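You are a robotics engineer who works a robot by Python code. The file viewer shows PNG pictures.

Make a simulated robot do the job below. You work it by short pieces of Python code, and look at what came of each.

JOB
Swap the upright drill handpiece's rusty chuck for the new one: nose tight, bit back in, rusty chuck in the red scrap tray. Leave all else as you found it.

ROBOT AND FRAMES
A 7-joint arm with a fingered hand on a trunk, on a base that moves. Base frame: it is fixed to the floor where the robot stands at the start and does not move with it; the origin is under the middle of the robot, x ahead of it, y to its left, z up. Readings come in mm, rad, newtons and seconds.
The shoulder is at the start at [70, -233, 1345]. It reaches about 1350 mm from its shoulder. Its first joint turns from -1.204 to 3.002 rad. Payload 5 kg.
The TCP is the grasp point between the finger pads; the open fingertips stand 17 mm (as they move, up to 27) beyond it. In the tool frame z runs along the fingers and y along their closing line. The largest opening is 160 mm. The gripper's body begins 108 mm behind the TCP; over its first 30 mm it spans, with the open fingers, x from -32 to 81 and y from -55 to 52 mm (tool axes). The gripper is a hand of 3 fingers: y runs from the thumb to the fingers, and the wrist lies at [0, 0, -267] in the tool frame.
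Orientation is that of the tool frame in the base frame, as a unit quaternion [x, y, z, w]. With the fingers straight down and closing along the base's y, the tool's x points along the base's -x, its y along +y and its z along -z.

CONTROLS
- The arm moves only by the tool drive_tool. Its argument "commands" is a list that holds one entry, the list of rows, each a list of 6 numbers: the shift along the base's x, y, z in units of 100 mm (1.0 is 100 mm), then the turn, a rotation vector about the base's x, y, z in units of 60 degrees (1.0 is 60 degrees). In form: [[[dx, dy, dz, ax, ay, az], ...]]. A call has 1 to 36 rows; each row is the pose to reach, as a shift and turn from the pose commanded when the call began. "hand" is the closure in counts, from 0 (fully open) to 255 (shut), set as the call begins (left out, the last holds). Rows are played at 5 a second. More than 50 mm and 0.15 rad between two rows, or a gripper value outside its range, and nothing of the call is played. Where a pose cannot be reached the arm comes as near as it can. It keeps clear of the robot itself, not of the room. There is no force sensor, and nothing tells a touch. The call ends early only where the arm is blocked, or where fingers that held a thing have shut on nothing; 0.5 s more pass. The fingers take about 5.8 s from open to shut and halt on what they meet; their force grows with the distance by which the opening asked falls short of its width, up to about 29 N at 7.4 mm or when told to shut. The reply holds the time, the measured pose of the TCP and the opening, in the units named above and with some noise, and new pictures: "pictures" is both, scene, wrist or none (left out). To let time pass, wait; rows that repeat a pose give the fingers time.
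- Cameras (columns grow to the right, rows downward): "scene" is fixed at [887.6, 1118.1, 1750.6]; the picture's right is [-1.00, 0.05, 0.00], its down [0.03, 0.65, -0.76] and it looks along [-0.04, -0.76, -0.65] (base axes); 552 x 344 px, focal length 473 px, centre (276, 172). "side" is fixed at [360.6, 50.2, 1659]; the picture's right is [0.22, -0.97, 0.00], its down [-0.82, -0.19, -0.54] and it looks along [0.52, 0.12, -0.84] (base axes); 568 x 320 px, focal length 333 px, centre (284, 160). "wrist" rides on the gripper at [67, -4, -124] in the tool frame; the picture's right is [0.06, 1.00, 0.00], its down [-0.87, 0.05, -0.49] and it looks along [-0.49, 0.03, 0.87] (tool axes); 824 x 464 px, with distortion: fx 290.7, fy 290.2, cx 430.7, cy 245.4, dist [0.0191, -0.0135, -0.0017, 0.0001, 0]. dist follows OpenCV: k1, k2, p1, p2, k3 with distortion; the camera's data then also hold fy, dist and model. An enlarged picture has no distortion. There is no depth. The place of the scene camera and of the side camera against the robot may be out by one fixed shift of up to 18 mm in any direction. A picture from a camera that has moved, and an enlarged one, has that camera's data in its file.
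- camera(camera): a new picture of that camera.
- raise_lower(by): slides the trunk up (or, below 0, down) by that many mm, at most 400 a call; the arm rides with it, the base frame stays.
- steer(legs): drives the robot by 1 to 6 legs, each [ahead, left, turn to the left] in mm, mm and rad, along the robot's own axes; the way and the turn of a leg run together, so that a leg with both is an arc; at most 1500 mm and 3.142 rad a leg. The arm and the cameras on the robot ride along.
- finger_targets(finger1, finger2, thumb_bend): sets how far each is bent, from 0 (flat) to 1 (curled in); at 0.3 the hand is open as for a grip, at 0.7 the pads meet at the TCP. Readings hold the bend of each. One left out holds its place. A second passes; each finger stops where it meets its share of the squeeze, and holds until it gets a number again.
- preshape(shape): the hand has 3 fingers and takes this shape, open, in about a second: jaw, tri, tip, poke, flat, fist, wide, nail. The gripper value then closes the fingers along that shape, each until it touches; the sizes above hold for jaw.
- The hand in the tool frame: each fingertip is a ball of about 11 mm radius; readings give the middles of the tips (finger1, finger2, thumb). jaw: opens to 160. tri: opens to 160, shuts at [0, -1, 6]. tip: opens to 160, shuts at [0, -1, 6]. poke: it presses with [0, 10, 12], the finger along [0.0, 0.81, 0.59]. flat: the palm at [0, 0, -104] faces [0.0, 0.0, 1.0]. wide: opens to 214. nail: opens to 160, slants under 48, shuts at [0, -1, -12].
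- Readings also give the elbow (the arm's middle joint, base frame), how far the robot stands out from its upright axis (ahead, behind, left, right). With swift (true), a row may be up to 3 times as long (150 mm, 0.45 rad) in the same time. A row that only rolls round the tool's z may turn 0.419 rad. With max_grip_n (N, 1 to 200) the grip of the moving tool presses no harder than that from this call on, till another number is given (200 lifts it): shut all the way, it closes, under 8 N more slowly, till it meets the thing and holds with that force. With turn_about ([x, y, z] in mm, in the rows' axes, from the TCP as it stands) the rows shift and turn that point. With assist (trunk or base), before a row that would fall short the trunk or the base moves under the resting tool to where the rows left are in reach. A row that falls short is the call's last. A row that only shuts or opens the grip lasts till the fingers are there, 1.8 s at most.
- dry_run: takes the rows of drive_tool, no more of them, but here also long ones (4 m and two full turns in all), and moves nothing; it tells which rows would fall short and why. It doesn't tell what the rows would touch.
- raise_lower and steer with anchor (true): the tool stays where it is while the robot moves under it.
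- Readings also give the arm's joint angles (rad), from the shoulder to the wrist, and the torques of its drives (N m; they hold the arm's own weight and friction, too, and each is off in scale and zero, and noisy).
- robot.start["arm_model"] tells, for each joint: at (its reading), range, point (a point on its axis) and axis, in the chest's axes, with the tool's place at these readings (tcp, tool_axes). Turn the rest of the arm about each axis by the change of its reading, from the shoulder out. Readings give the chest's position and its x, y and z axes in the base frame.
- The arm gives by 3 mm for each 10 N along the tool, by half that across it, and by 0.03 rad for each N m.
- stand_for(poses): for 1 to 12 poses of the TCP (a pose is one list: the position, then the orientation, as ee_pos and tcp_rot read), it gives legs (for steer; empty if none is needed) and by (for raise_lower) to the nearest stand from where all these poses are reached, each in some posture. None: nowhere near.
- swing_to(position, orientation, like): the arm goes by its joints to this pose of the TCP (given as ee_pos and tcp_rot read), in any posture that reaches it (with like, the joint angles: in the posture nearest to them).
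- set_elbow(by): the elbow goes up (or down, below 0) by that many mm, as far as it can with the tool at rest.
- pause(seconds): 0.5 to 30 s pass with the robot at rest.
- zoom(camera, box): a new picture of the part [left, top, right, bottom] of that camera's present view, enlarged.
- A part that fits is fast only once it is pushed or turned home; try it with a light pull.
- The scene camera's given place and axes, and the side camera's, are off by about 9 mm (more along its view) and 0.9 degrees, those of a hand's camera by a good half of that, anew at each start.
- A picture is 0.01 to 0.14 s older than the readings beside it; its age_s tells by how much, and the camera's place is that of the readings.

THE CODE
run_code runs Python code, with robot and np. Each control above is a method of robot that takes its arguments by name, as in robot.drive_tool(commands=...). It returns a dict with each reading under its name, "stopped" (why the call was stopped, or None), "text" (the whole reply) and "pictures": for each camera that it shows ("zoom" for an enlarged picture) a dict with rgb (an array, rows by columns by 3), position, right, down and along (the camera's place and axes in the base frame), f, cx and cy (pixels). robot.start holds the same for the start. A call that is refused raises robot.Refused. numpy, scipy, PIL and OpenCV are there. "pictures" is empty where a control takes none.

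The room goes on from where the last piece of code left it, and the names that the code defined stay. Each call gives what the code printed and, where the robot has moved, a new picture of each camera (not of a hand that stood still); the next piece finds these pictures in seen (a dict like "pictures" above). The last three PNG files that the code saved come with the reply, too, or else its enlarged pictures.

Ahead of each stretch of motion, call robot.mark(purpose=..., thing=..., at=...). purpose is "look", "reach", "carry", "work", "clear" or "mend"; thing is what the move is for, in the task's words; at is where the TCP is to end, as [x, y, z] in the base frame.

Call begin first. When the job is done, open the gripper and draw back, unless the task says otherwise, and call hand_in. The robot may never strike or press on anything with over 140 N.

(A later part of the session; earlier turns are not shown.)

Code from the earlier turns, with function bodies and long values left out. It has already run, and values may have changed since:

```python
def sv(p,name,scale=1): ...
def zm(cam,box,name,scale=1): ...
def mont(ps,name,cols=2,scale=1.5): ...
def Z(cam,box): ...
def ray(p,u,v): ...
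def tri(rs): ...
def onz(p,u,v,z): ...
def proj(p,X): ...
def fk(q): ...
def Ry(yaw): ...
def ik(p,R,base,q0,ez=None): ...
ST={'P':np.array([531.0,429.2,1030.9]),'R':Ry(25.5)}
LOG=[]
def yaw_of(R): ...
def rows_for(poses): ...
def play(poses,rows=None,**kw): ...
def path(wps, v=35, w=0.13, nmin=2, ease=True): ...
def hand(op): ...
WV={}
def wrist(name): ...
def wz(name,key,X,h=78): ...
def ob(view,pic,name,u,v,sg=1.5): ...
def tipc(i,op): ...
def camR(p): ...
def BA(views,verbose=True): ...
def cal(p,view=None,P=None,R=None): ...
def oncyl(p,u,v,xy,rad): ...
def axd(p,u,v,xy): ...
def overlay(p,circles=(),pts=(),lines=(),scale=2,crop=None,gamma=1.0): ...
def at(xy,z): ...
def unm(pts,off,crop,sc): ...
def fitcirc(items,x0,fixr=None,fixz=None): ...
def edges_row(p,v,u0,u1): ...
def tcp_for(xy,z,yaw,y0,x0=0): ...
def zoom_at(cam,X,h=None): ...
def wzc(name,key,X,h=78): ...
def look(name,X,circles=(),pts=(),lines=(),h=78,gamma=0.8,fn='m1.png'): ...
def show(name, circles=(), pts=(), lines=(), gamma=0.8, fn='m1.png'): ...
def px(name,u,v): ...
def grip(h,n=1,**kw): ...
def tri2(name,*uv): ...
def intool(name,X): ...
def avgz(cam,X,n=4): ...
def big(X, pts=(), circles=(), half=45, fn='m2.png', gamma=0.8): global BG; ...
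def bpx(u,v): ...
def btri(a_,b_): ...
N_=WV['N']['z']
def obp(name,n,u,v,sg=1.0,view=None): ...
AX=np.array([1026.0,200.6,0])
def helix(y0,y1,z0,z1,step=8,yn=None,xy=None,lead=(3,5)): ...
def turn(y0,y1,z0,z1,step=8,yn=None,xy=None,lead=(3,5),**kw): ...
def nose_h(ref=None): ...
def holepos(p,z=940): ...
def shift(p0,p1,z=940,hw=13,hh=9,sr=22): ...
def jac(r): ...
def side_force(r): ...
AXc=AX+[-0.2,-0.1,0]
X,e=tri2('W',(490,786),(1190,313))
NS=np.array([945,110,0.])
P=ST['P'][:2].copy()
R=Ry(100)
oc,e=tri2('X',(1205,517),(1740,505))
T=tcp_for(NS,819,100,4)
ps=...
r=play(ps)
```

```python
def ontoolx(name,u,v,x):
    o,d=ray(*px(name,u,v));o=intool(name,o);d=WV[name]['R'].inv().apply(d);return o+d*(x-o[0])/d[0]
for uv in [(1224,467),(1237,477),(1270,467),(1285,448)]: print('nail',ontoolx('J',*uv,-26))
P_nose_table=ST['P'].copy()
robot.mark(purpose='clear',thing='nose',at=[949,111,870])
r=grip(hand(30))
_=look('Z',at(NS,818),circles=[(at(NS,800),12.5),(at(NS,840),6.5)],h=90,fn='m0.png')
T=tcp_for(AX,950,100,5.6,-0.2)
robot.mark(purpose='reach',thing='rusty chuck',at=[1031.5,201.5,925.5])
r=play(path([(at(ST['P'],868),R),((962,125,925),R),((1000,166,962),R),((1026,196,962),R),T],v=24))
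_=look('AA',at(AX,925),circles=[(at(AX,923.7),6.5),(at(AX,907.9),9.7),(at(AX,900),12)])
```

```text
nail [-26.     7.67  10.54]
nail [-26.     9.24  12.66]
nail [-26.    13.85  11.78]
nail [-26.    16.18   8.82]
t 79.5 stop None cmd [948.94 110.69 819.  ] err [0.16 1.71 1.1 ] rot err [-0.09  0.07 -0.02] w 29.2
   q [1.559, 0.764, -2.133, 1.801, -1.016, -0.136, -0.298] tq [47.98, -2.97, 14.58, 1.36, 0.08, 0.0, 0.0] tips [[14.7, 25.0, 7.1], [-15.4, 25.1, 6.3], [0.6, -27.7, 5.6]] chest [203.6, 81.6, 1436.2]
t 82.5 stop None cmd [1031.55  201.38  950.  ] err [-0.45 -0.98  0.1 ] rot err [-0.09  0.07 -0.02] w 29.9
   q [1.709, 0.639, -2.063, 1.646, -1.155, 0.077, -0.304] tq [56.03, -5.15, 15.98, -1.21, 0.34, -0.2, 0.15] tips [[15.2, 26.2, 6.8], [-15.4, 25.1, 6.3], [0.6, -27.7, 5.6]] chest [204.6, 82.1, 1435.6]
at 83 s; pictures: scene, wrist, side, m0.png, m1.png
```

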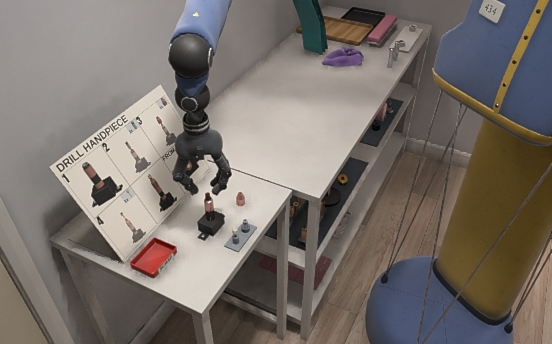

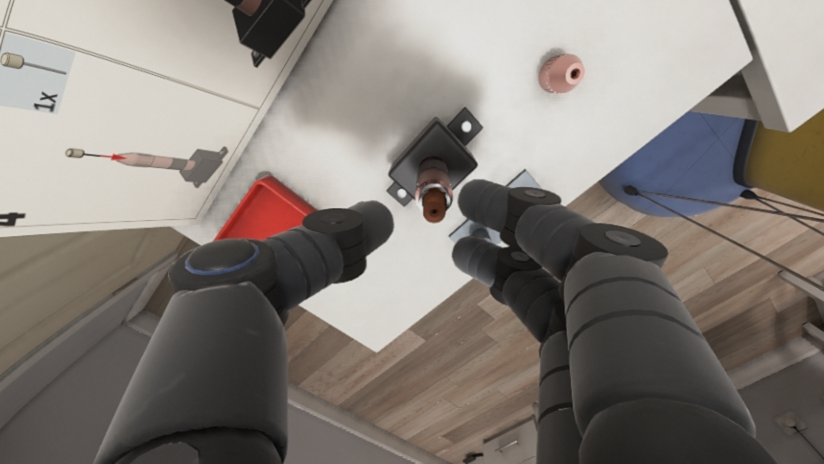

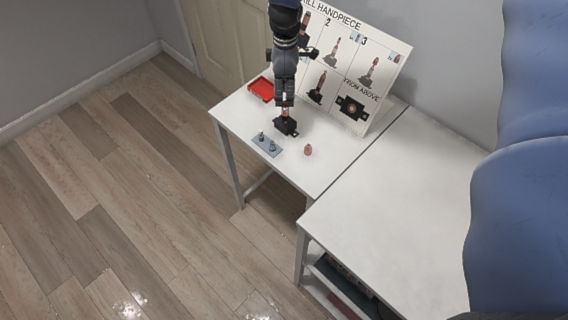

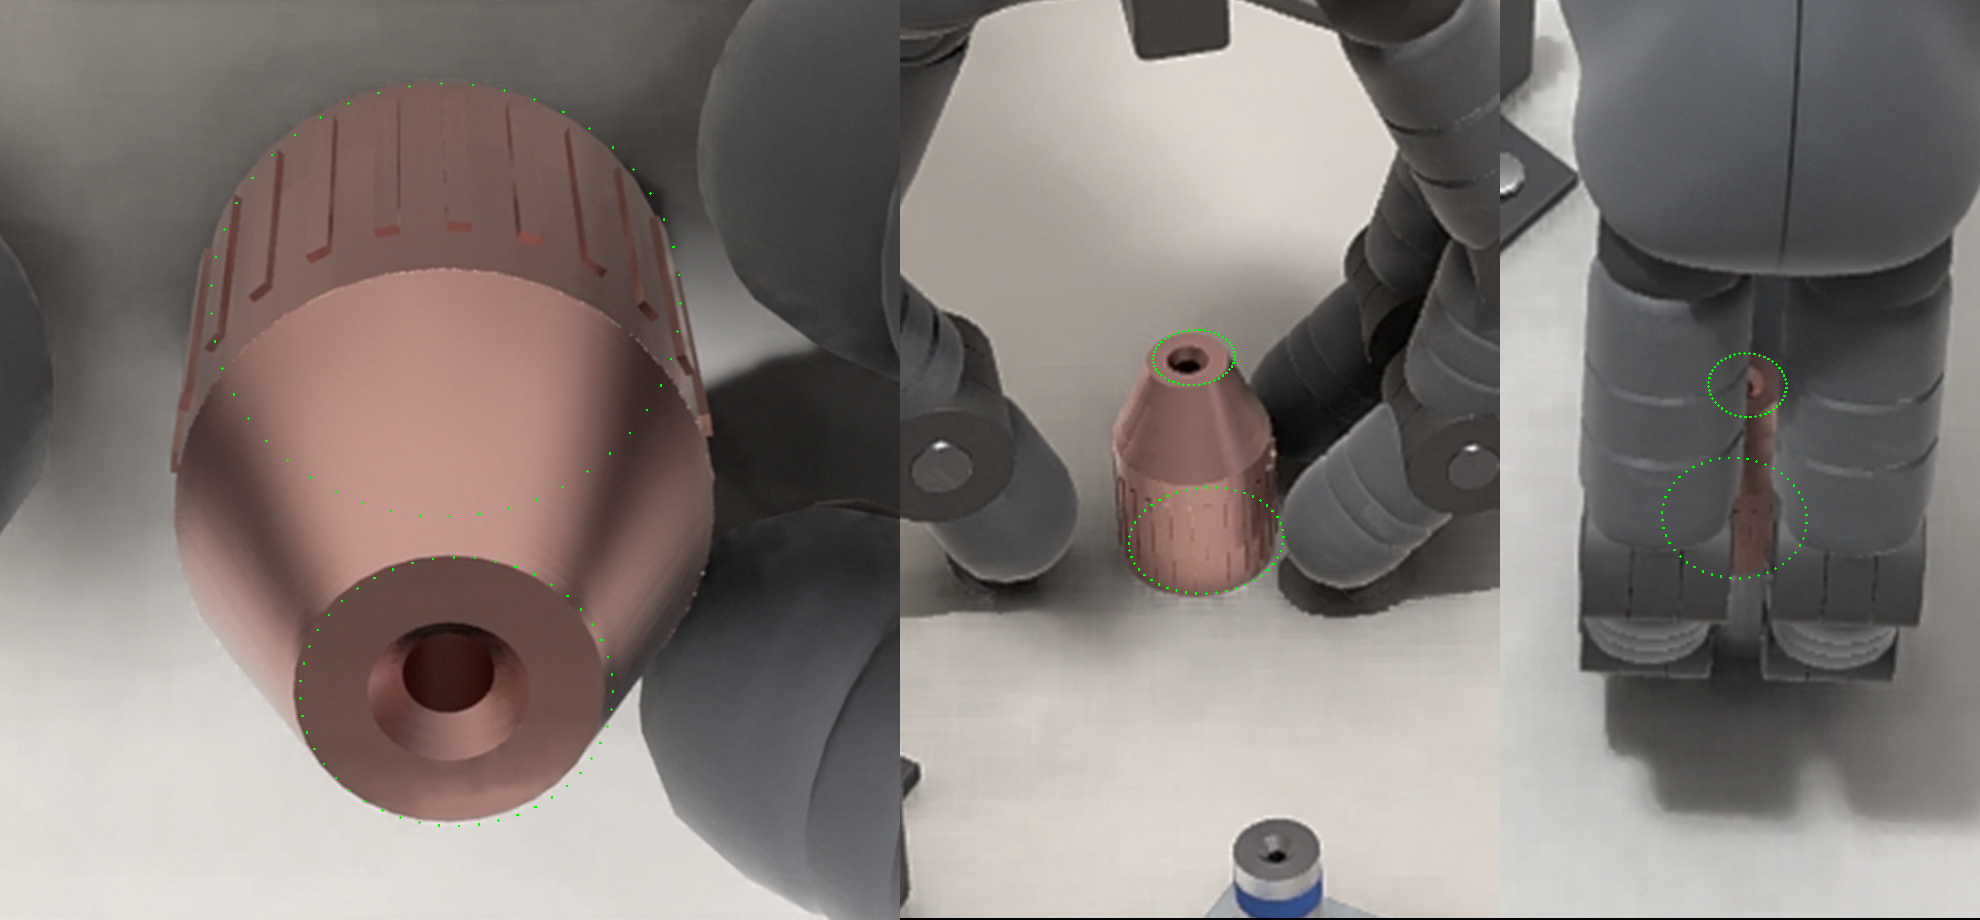

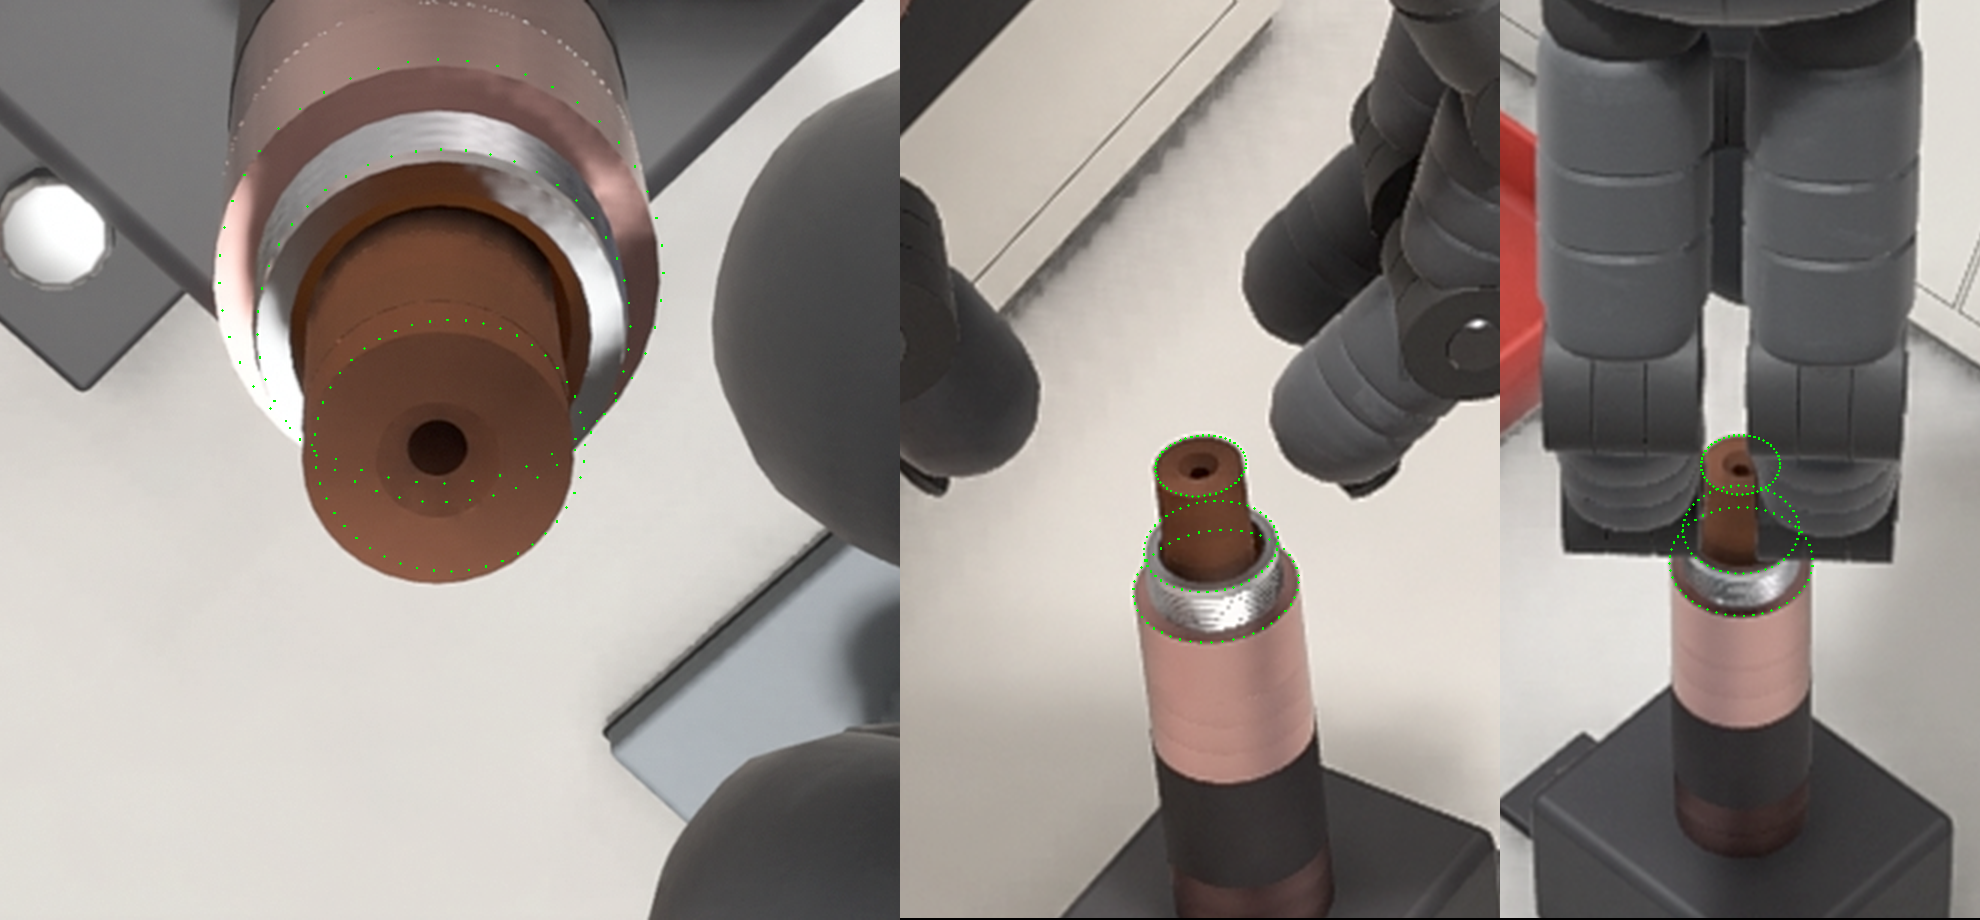

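```python
nz=wzc('AA','nose',at(NS,830))
T=tcp_for(AX,924.5,100,6.2,0.2)
r=play(path([T],v=10),hand=hand(17))
r=grip(251,max_grip_n=5)
_=look('AB',at(AX,918),circles=[(at(AX,923.7),6.5),(at(AX,900),12)])
```

```text
t 83.8 stop None cmd [1032.07  201.87  924.5 ] err [-1.37 -0.47 -1.6 ] rot err [-0.09  0.07 -0.02] w 16.1
   q [1.676, 0.632, -2.066, 1.625, -1.134, 0.058, -0.314] tq [57.15, -4.73, 15.09, -1.87, 0.14, -0.27, 0.14] tips [[15.8, 18.5, 7.1], [-13.8, 18.3, 7.1], [-0.1, -21.0, 5.4]] chest [204.8, 82.3, 1435.6]
t 84.9 stop None cmd [1032.07  201.87  924.5 ] err [-1.87 -0.27 -1.6 ] rot err [-0.09  0.07 -0.02] w 0.0
   q [1.676, 0.632, -2.066, 1.625, -1.134, 0.058, -0.314] tq [56.66, -5.66, 15.09, -2.76, 0.8, -0.48, 0.16] tips [[15.5, 10.3, 6.7], [-14.9, 11.5, 6.7], [0.7, -9.2, 4.9]] chest [204.5, 82.1, 1435.6]
at 85 s; pictures: scene, wrist, side, m1.png
```

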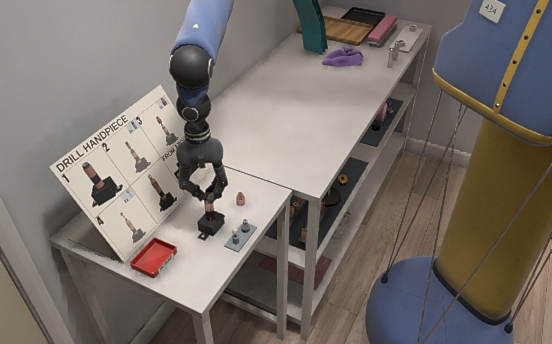

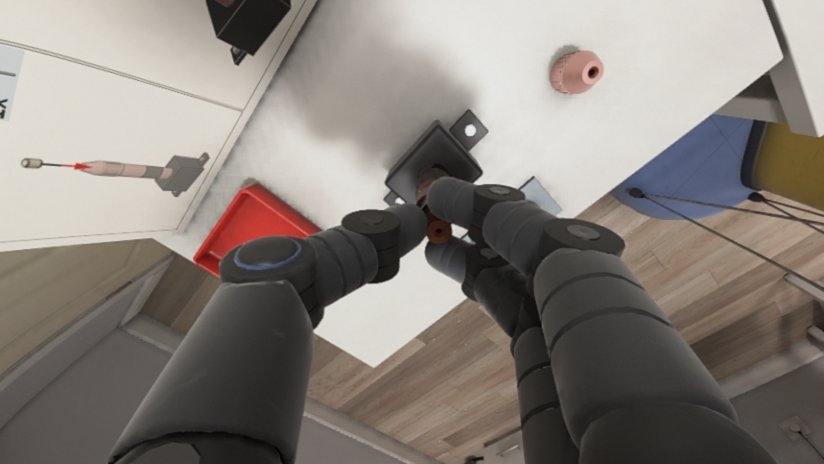

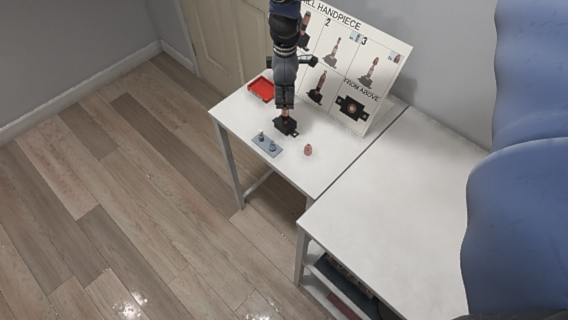

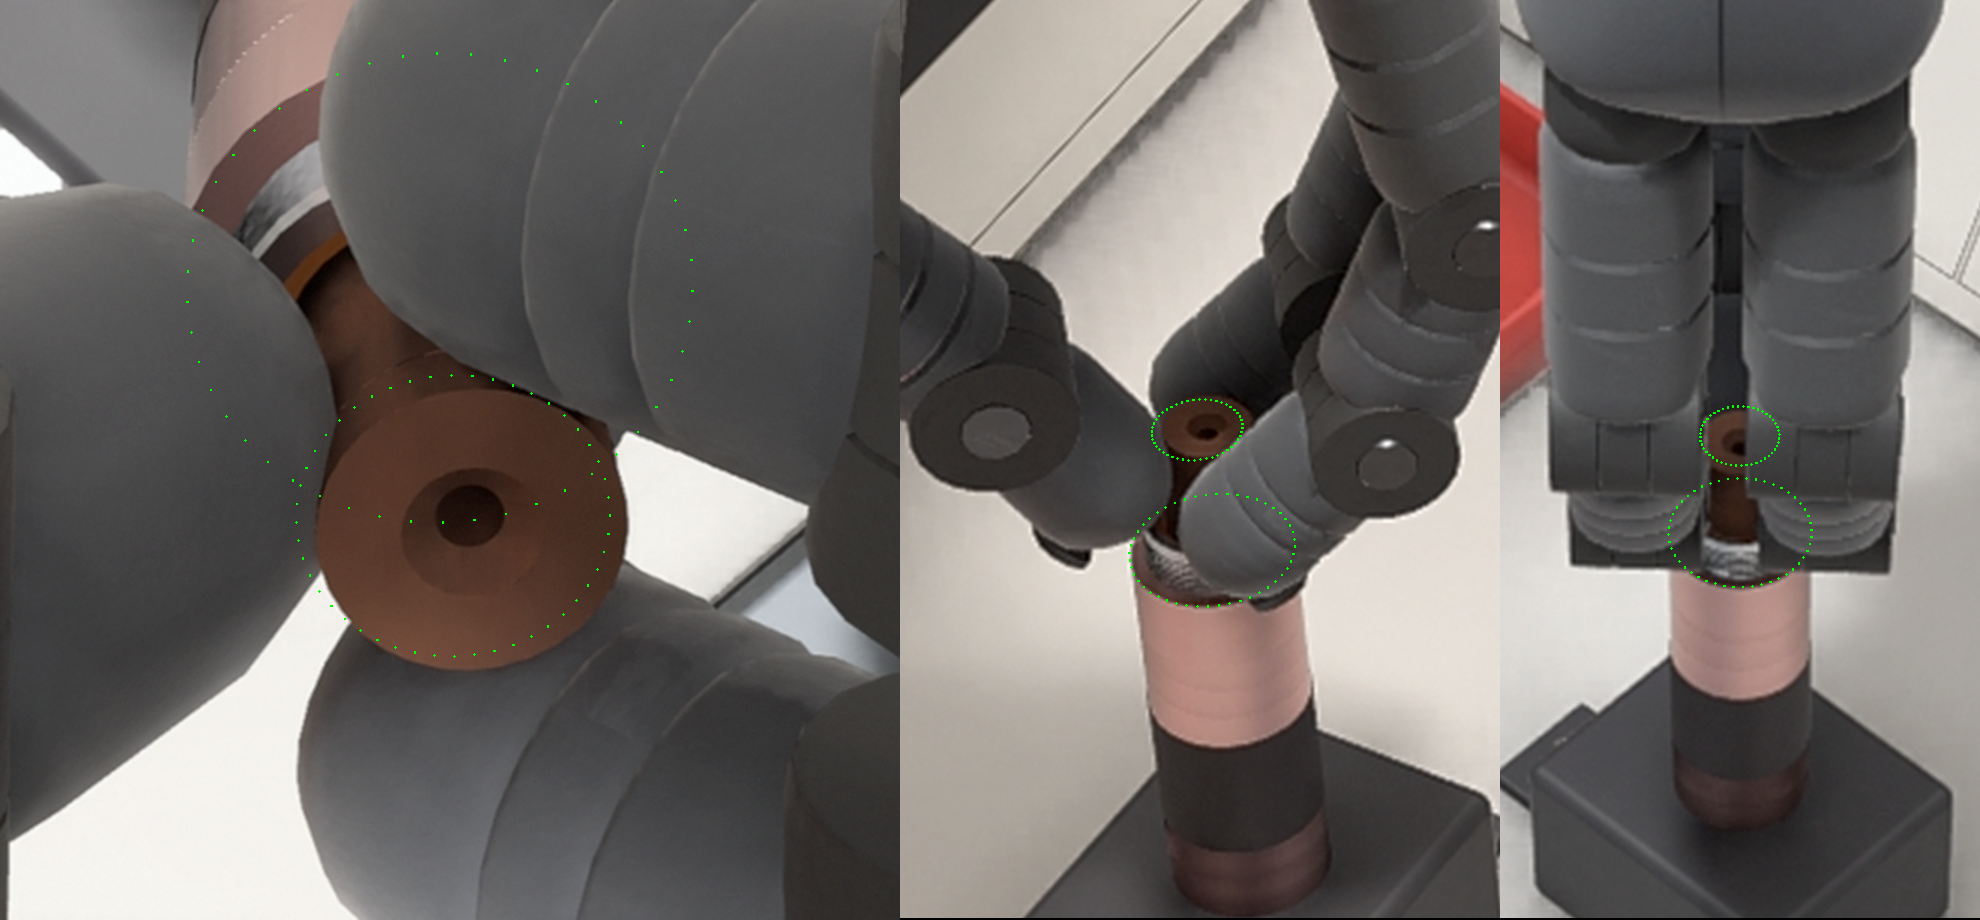

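```python
robot.mark(purpose='work',thing='rusty chuck',at=[1033,201.5,965])
r=play([tcp_for(AX,z,100,6.9,-0.1) for z in (926,930,936)]);print(side_force(r))
_=look('AC',at(AX,925),circles=[(at(AX,935.2),6.5),(at(AX,900),12)])
```

```text
t 86.0 stop None cmd [1032.81  201.7   936.  ] err [-1.21  0.8  -0.3 ] rot err [-0.09  0.07 -0.02] w 0.0
   q [1.688, 0.635, -2.061, 1.632, -1.147, 0.065, -0.312] tq [55.9, -4.91, 15.3, -0.93, 0.04, 0.06, 0.1] tips [[15.5, 8.1, 6.0], [-15.0, 7.3, 6.1], [0.5, -6.3, 4.5]] chest [204.6, 82.1, 1435.6]
[-0.57 -0.26]
at 86 s; pictures: scene, wrist, side, m1.png
```

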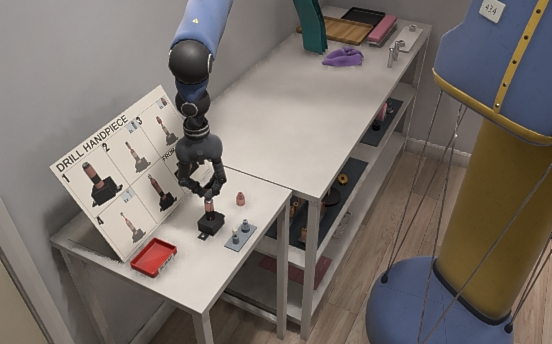

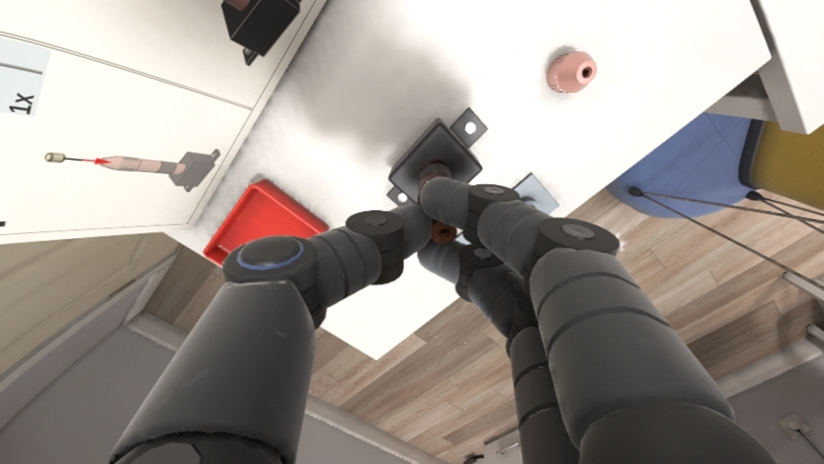

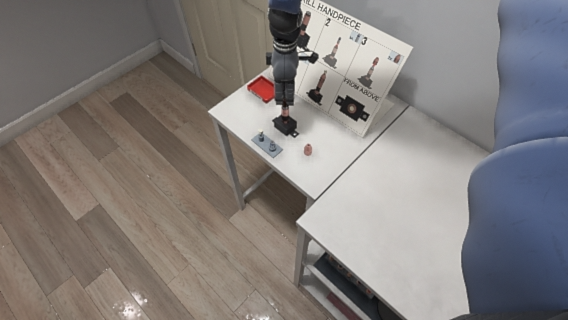

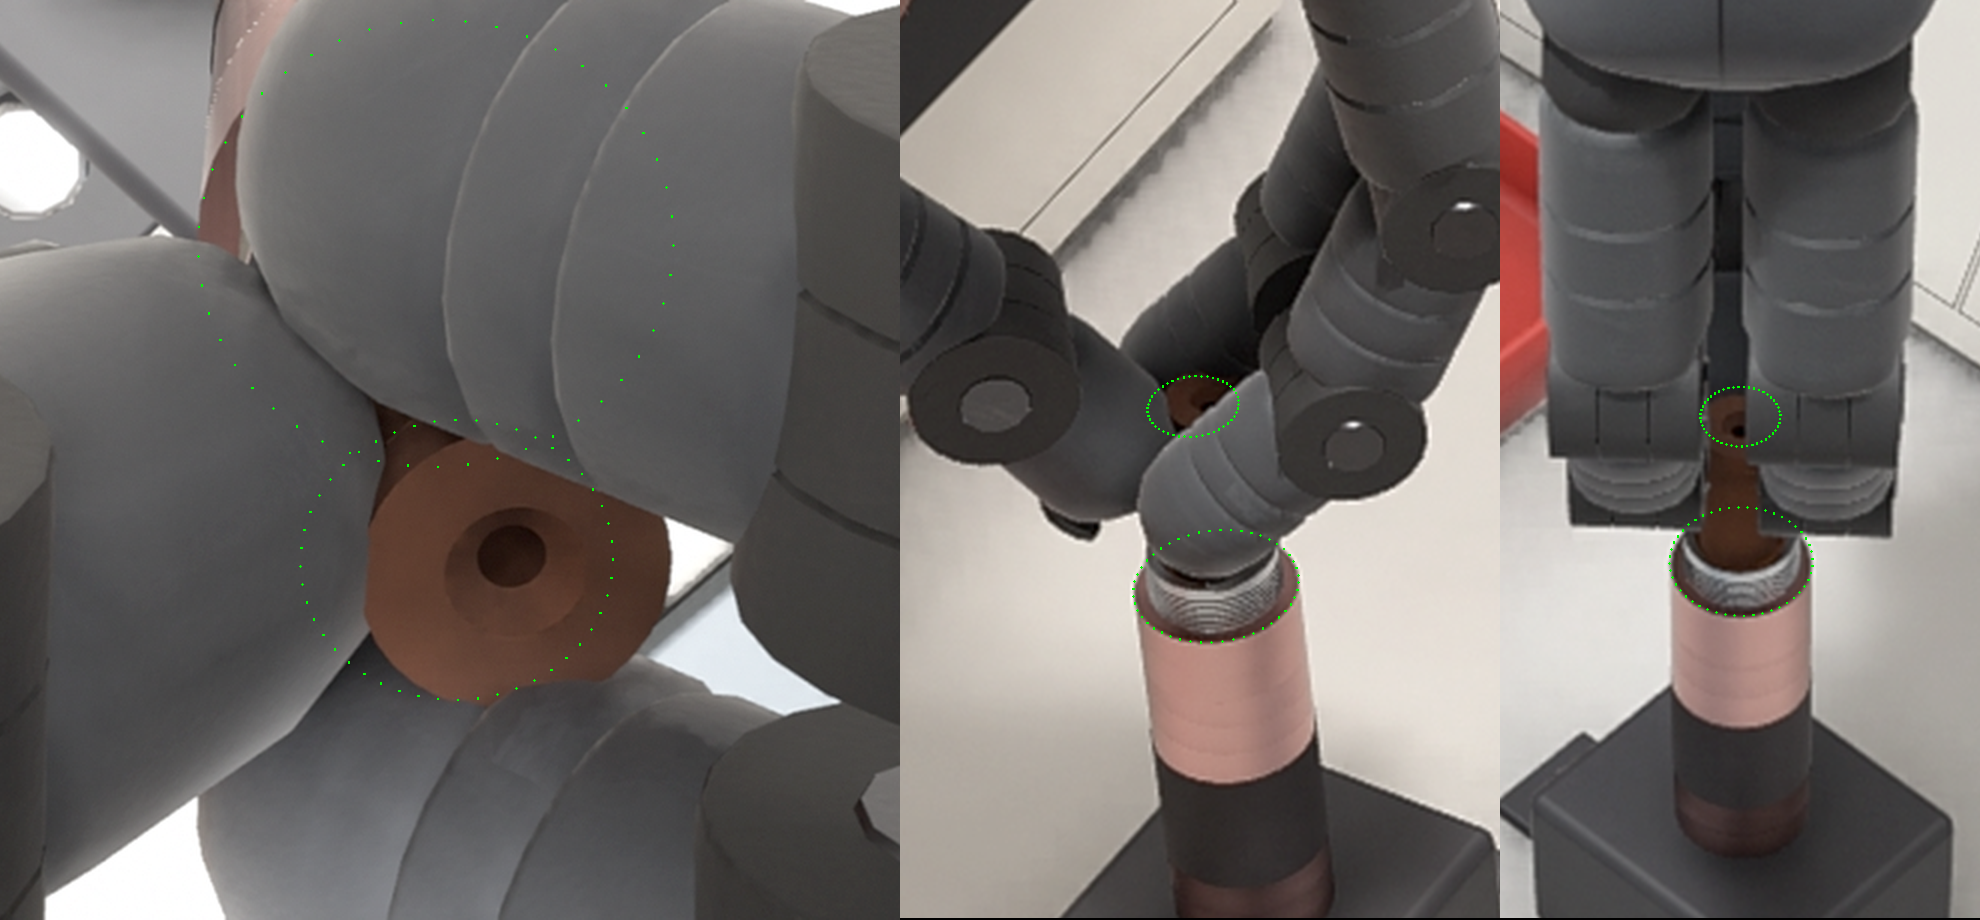

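```python
robot.mark(purpose='mend',thing='rusty chuck',at=[1032,201.6,925])
r=play([tcp_for(AX,z,100,y,-0.1) for z,y in ((932,7.5),(927,7.5),(925.3,7.0))])
r=play([tcp_for(AX,925.3,100,6.3,0)]*1,hand=hand(14))
def ft(f1,f2,th):
    r=robot.finger_targets(finger1=f1,finger2=f2,thumb_bend=th);ST['r']=r
    print('t',r['time_s'],r['stopped'],'w',r['grip_width'],'bend',r['bend'],'tips',r['fingertips'],'side',side_force(r));return r
_=look('AD',at(AX,918),circles=[(at(AX,923.7),6.5),(at(AX,900),12)]);print(r['bend'])
for P_,R_,rr in LOG[-8:]: print(rr['bend'],[t[1] for t in rr['fingertips']])
```

```text
t 86.9 stop None cmd [1032.91  201.72  925.3 ] err [-0.51  0.68  1.5 ] rot err [-0.09  0.07 -0.02] w 0.0
   q [1.676, 0.632, -2.061, 1.623, -1.14, 0.058, -0.316] tq [56.39, -5.87, 14.89, -0.69, 0.68, 0.57, 0.18] tips [[14.5, 6.9, 6.3], [-15.0, 7.3, 6.1], [0.5, -6.3, 4.5]] chest [204.9, 82.1, 1435.6]
t 88.2 stop None cmd [1032.2   201.69  925.3 ] err [-1.6   0.71 -0.1 ] rot err [-0.09  0.07 -0.02] w 13.5
   q [1.674, 0.632, -2.061, 1.625, -1.138, 0.056, -0.314] tq [56.44, -3.7, 14.65, -0.9, 0.03, -0.19, 0.19] tips [[15.9, 17.8, 6.3], [-15.1, 18.3, 7.0], [0.0, -18.8, 5.2]] chest [204.8, 82.1, 1435.6]
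[0.66, 0.66, 0.67]
[0.67, 0.67, 0.67] [16.7, 17.9, -18.1]
[0.62, 0.62, 0.63] [25.0, 25.1, -27.7]
[0.62, 0.62, 0.63] [26.2, 25.1, -27.7]
[0.65, 0.66, 0.66] [18.5, 18.3, -21.0]
[0.7, 0.69, 0.7] [10.3, 11.5, -9.2]
[0.71, 0.71, 0.7] [8.1, 7.3, -6.3]
[0.71, 0.71, 0.7] [6.9, 7.3, -6.3]
[0.66, 0.66, 0.67] [17.8, 18.3, -18.8]
at 88 s; pictures: scene, wrist, side, m1.png
```

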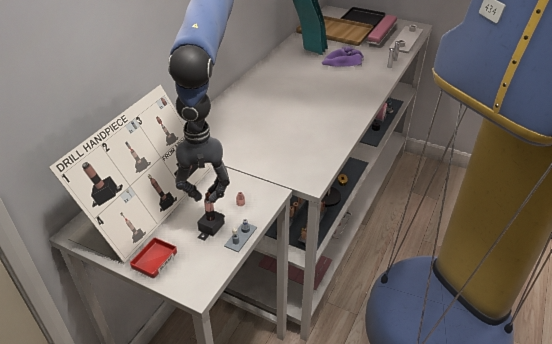

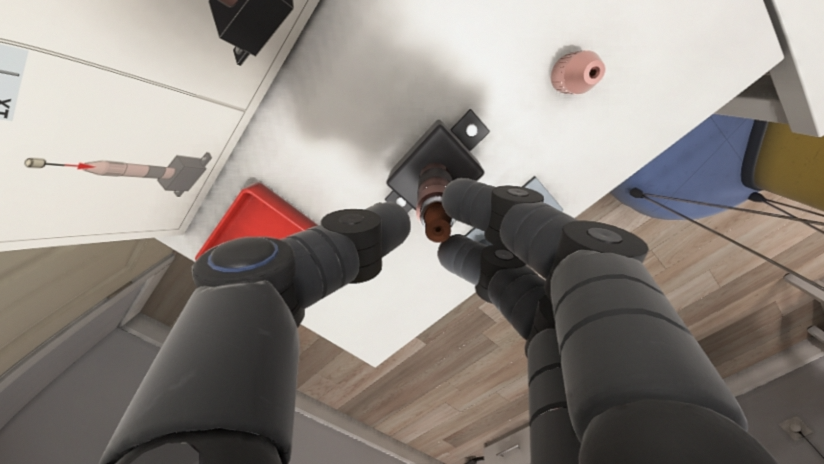

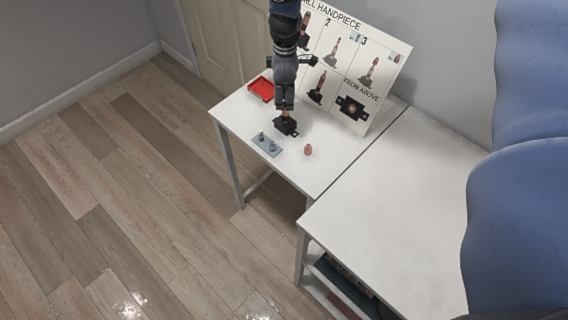

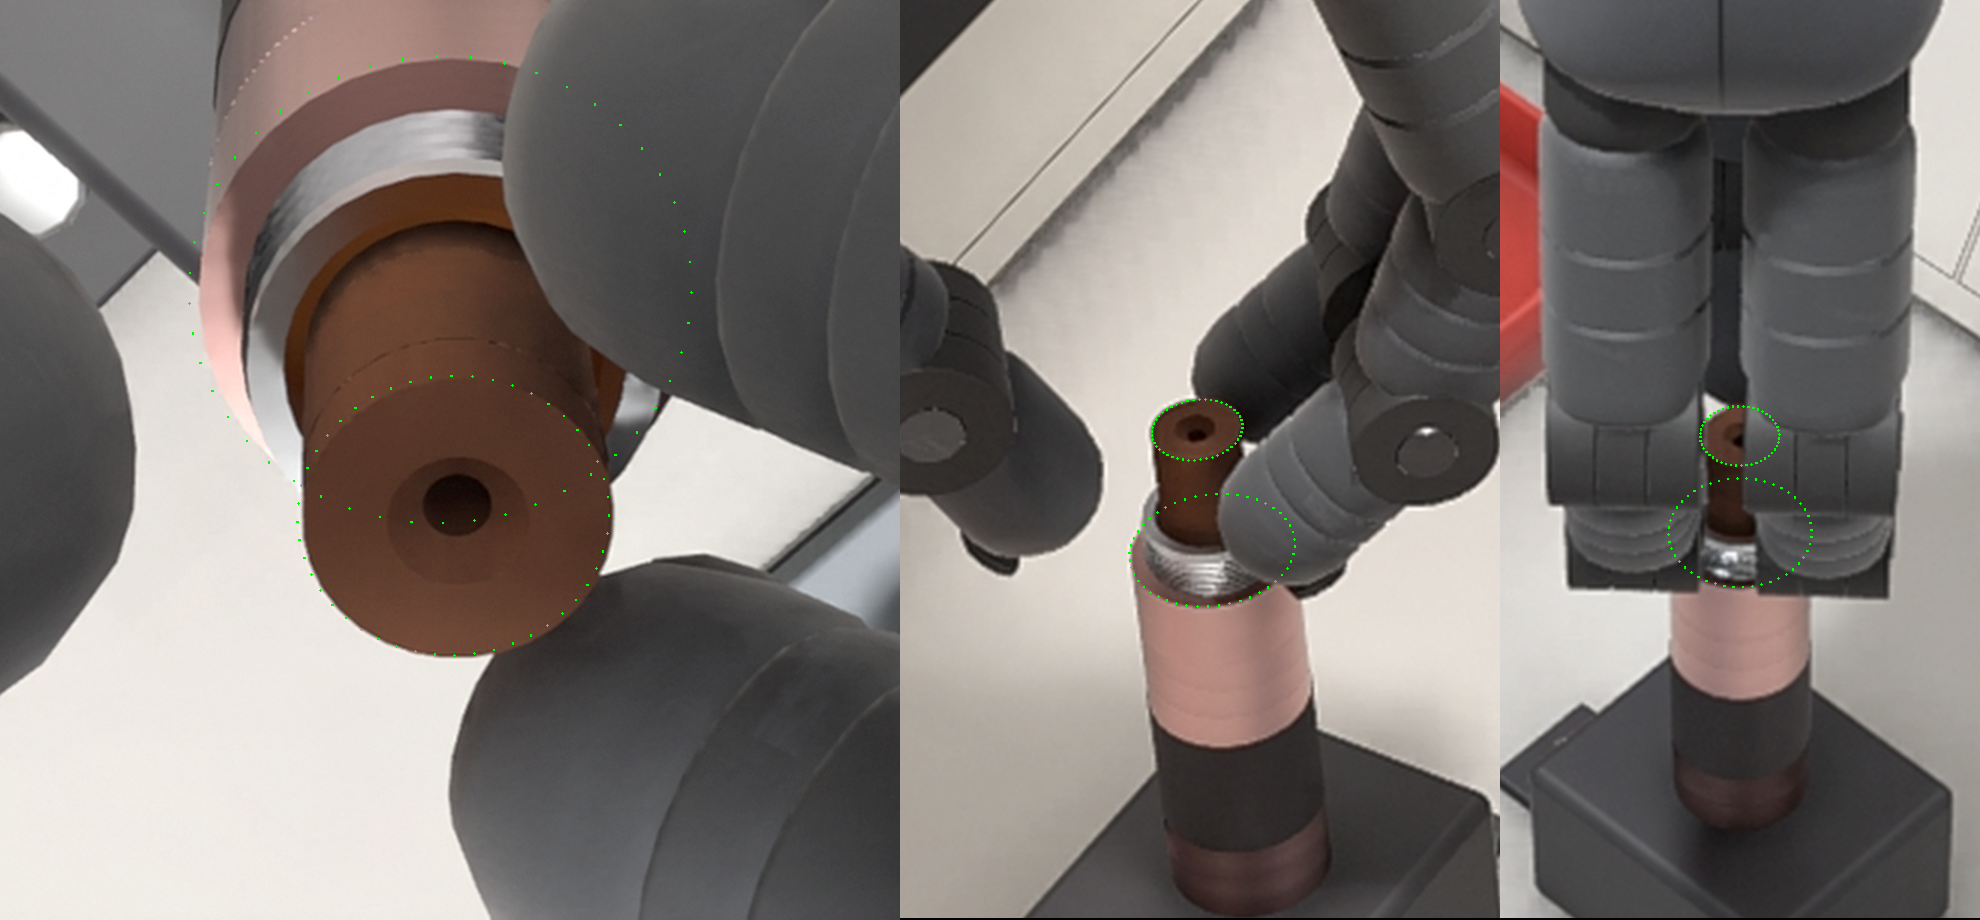

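```python
robot.mark(purpose='work',thing='rusty chuck',at=[1032,201.5,965])
r=ft(0.70,0.70,0.70)
_=look('AE',at(AX,918),circles=[(at(AX,923.7),6.5),(at(AX,900),12)],fn='m0.png')
r=play([tcp_for(AX,z,100,5.7,0) for z in (927,931,936)]);print(side_force(r),r['bend'])
_=look('AF',at(AX,925),circles=[(at(AX,934.4),6.5),(at(AX,900),12)])
```

```text
t 89.4 None w 14.1 bend [0.69, 0.69, 0.7] tips [[14.9, 12.4, 6.8], [-14.5, 12.4, 6.9], [-1.0, -11.1, 5.4]] side [0.04 0.3 ]
t 91.2 stop None cmd [1031.61  201.59  936.  ] err [-0.31  0.61  0.8 ] rot err [-0.09  0.07 -0.02] w 10.4
   q [1.698, 0.634, -2.075, 1.637, -1.138, 0.072, -0.307] tq [55.98, -4.0, 15.02, -1.31, 0.24, -0.13, 0.23] tips [[14.5, 9.1, 5.7], [-15.4, 9.4, 6.1], [-0.2, -11.2, 5.6]] chest [204.9, 83.3, 1433.9]
[0.22 0.2 ] [0.71, 0.7, 0.7]
at 91 s; pictures: scene, wrist, side, m0.png, m1.png
```

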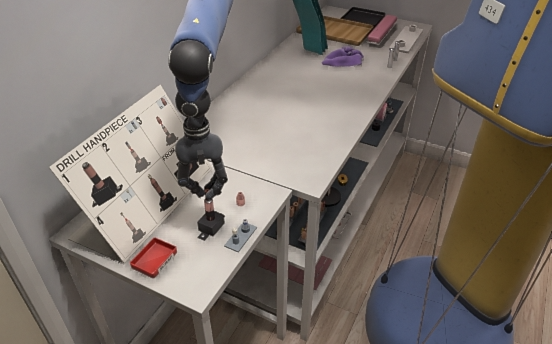

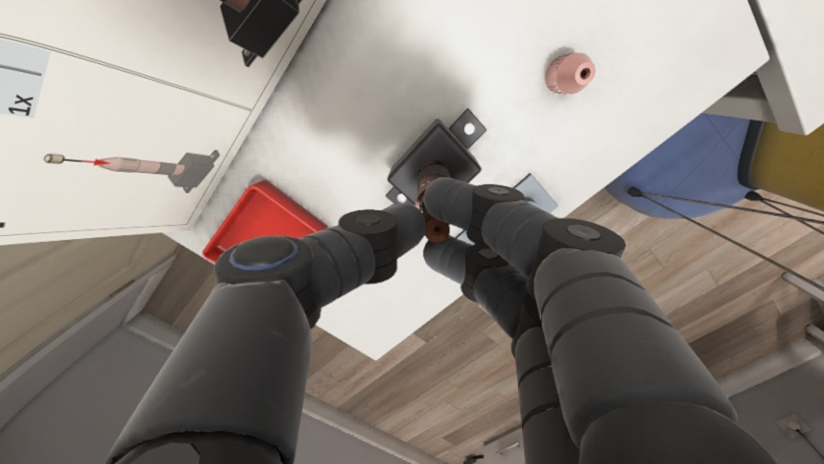

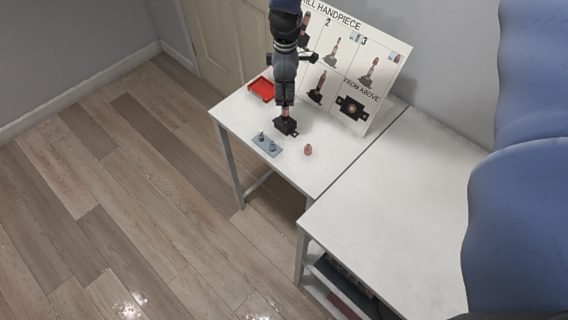

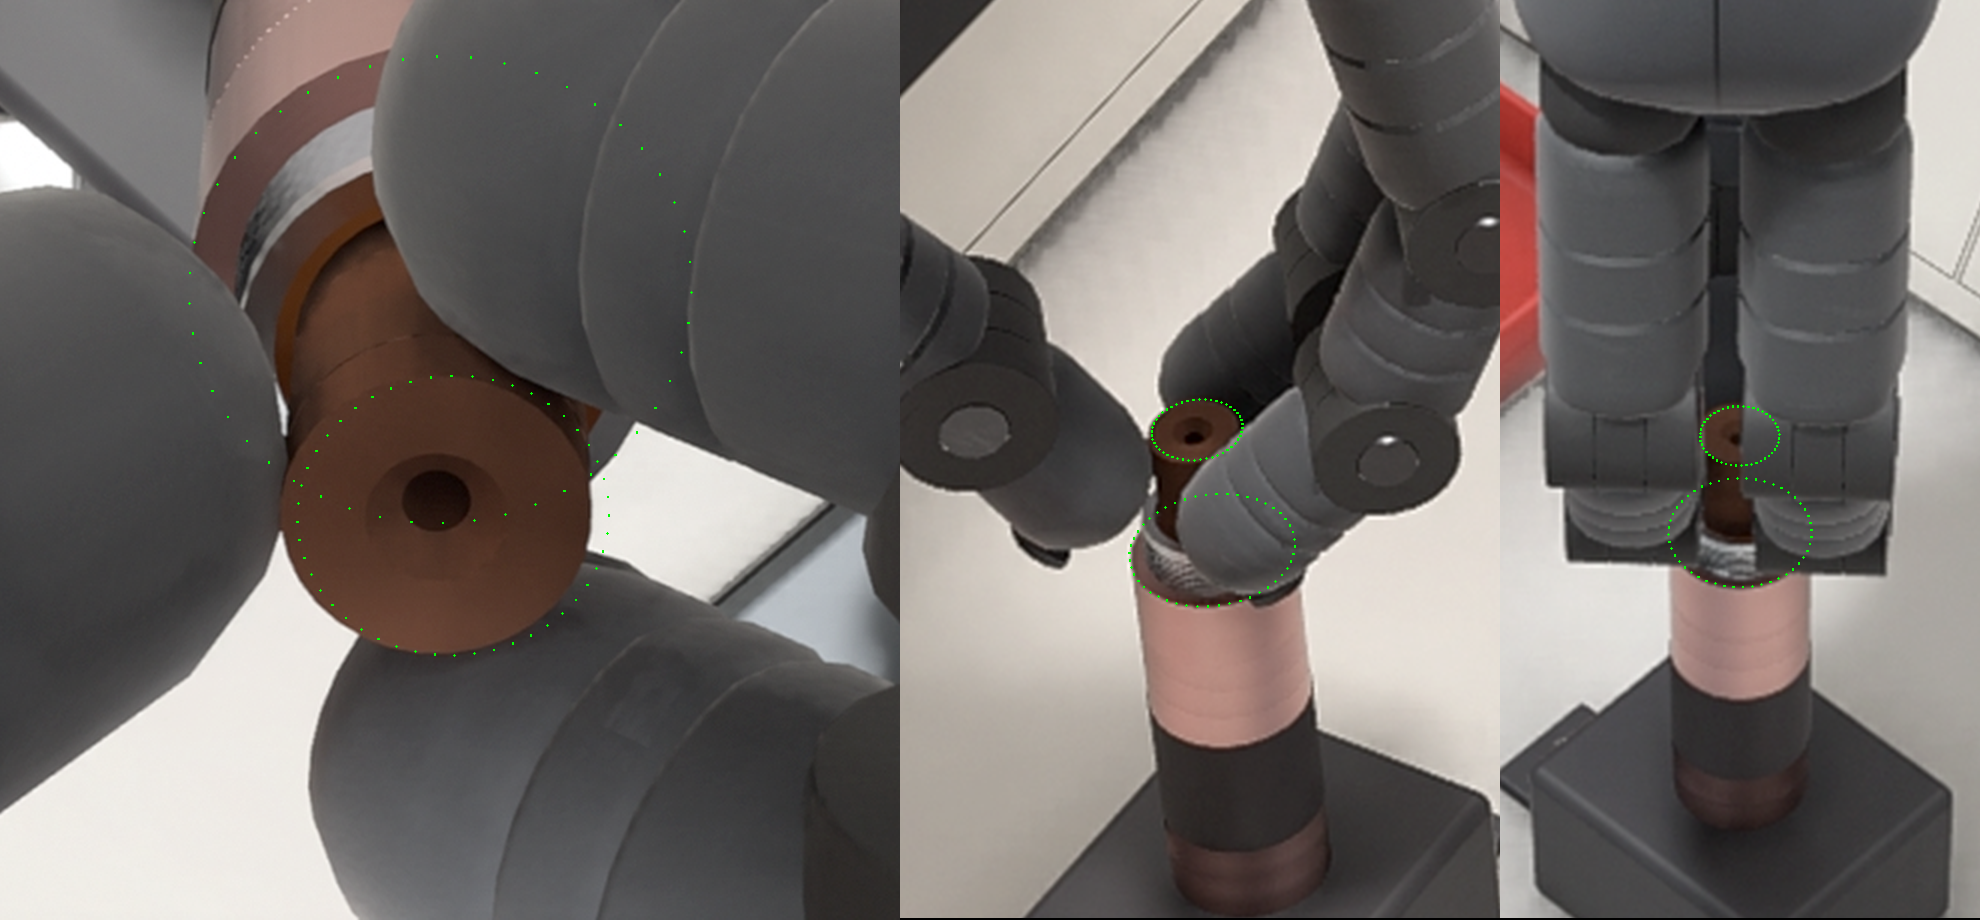

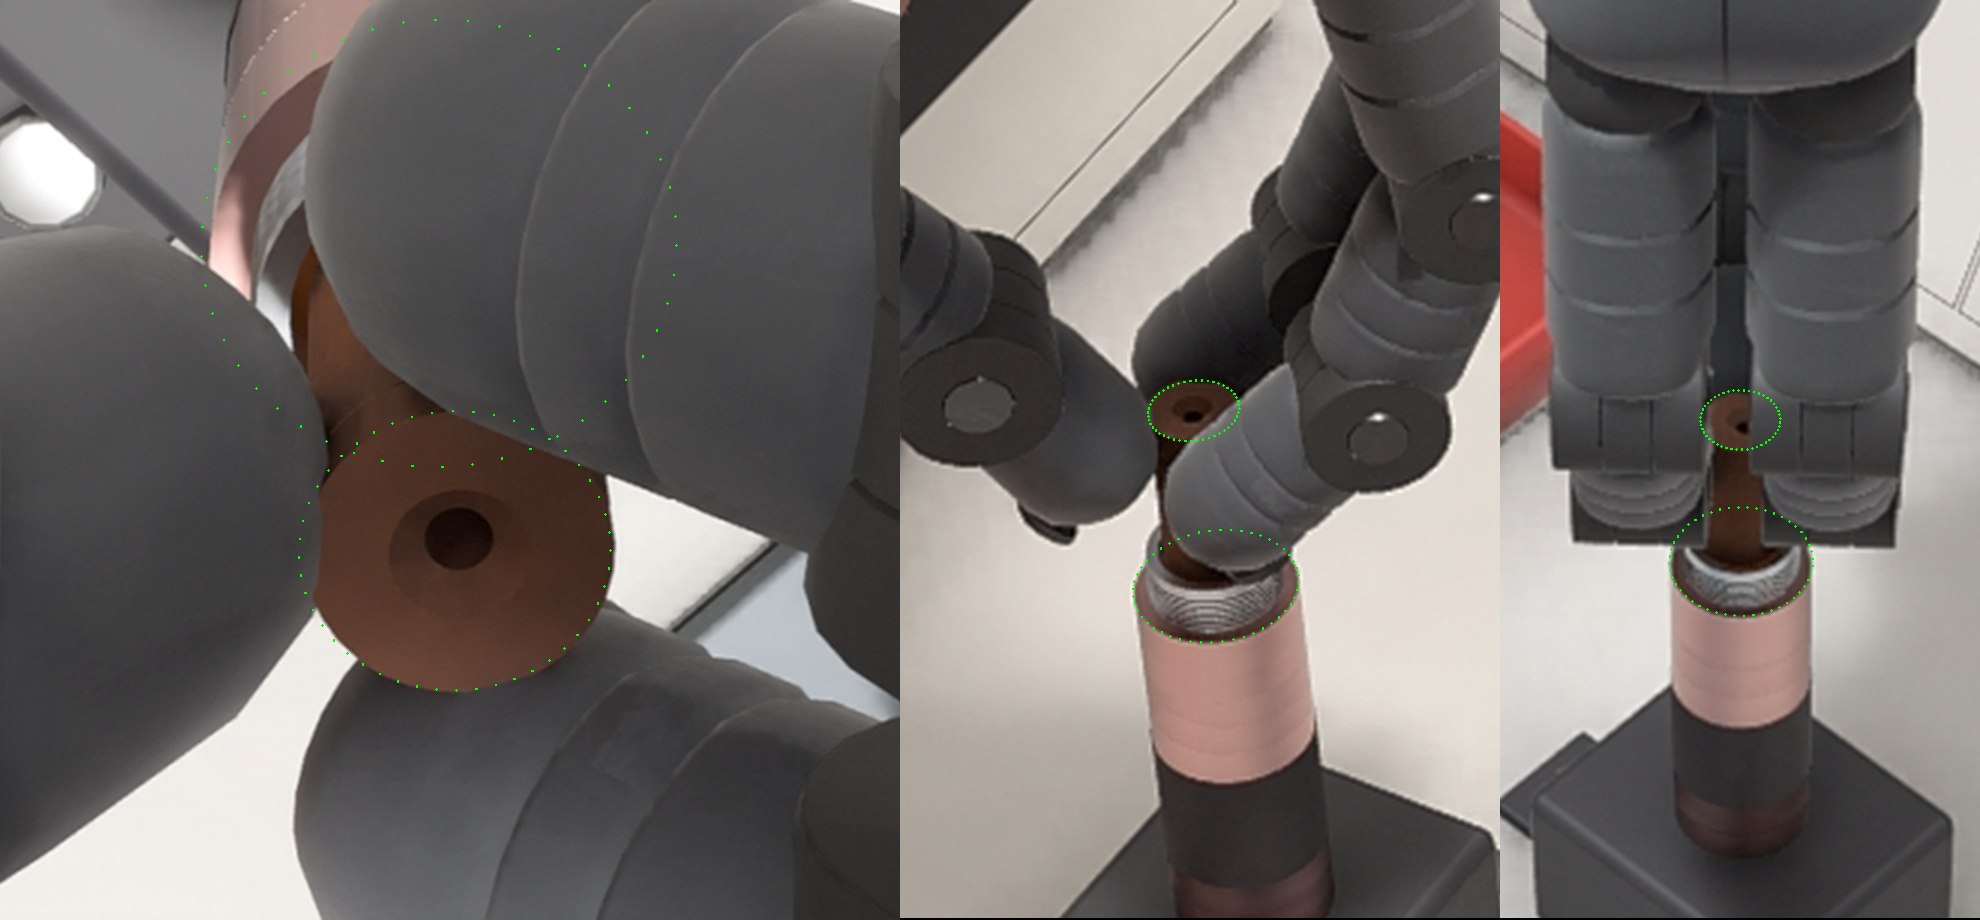

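```python
pt=cal(N_['tray'],'N');pk=cal(WV['K']['full'],'K')
cs_=[tri([ray(pt,u-824,v-920),ray(pk,*q)]) for (u,v),q in zip([(1024,1180),(1333,938),(1393,1145),(1121,1329)],[(65,79),(139,258),(30,194),(65,79)])]
TC=np.array([onz(pt,u-824,v-920,820) for u,v in [(1024,1180),(1333,938),(1393,1145),(1121,1329)]]);print(cs_[1:],TC,TC.mean(0))
TR=TC.mean(0)-5*np.array([.861,-.509,0])
r=play([tcp_for(AX,z,100,5.7,0) for z in (941,950,960,966)])
_=look('AG',at(AX,940),circles=[(at(AX,964.4),6.5),(at(AX,926.9),6.5),(at(AX,900),12)],fn='m0.png')
if r['grip_width']>5 and abs(r['fingertips'][2][1]+11)<2:
    T=tcp_for(TR,848,100,5.7)
    robot.mark(purpose='carry',thing='rusty chuck',at=[float(T[0][0]),float(T[0][1]),842])
    r=play(path([((1085,243,960),R),((1150,293,915),R),(at(T[0],875),R),T],v=20))
    _=look('AH',at(TR,825),circles=[(at(TR,802),6.5),(at(TR,846.4),6.5)])
```

```text
[(array([1166.36,  372.19,  813.84]), [0.59, 0.59]), (array([1226.45,  333.15,  816.81]), [0.64, 0.64]), (array([1172.9 ,  249.86,  821.67]), [0.53, 0.53])] [[1110.8   282.87  820.  ]
 [1163.06  369.28  820.  ]
 [1223.13  332.65  820.  ]
 [1173.57  250.2   820.  ]] [1167.64  308.75  820.  ]
t 92.3 stop None cmd [1031.61  201.59  966.  ] err [-0.41  0.91  0.1 ] rot err [ 0.07  0.09 -0.02] w 10.4
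   q [1.731, 0.644, -2.058, 1.66, -1.171, 0.089, -0.298] tq [54.17, -5.06, 15.26, -2.8, 0.08, 0.07, -0.06] tips [[14.5, 9.1, 5.7], [-15.4, 9.4, 6.1], [-0.2, -11.2, 5.6]] chest [204.7, 83.2, 1433.9]
t 95.6 stop None cmd [1168.95  312.28  848.  ] err [-0.15  0.12 -0.9 ] rot err [-0.01  0.16 -0.02] w 10.4
   q [1.532, 0.309, -2.11, 0.96, -1.084, 0.269, -0.569] tq [67.98, -1.66, 11.58, -4.17, 0.11, -0.09, 0.18] tips [[14.5, 9.1, 5.7], [-15.4, 9.4, 6.1], [-0.2, -11.2, 5.6]] chest [205.3, 84.6, 1432.6]
at 96 s; pictures: scene, wrist, side, m0.png, m1.png
```

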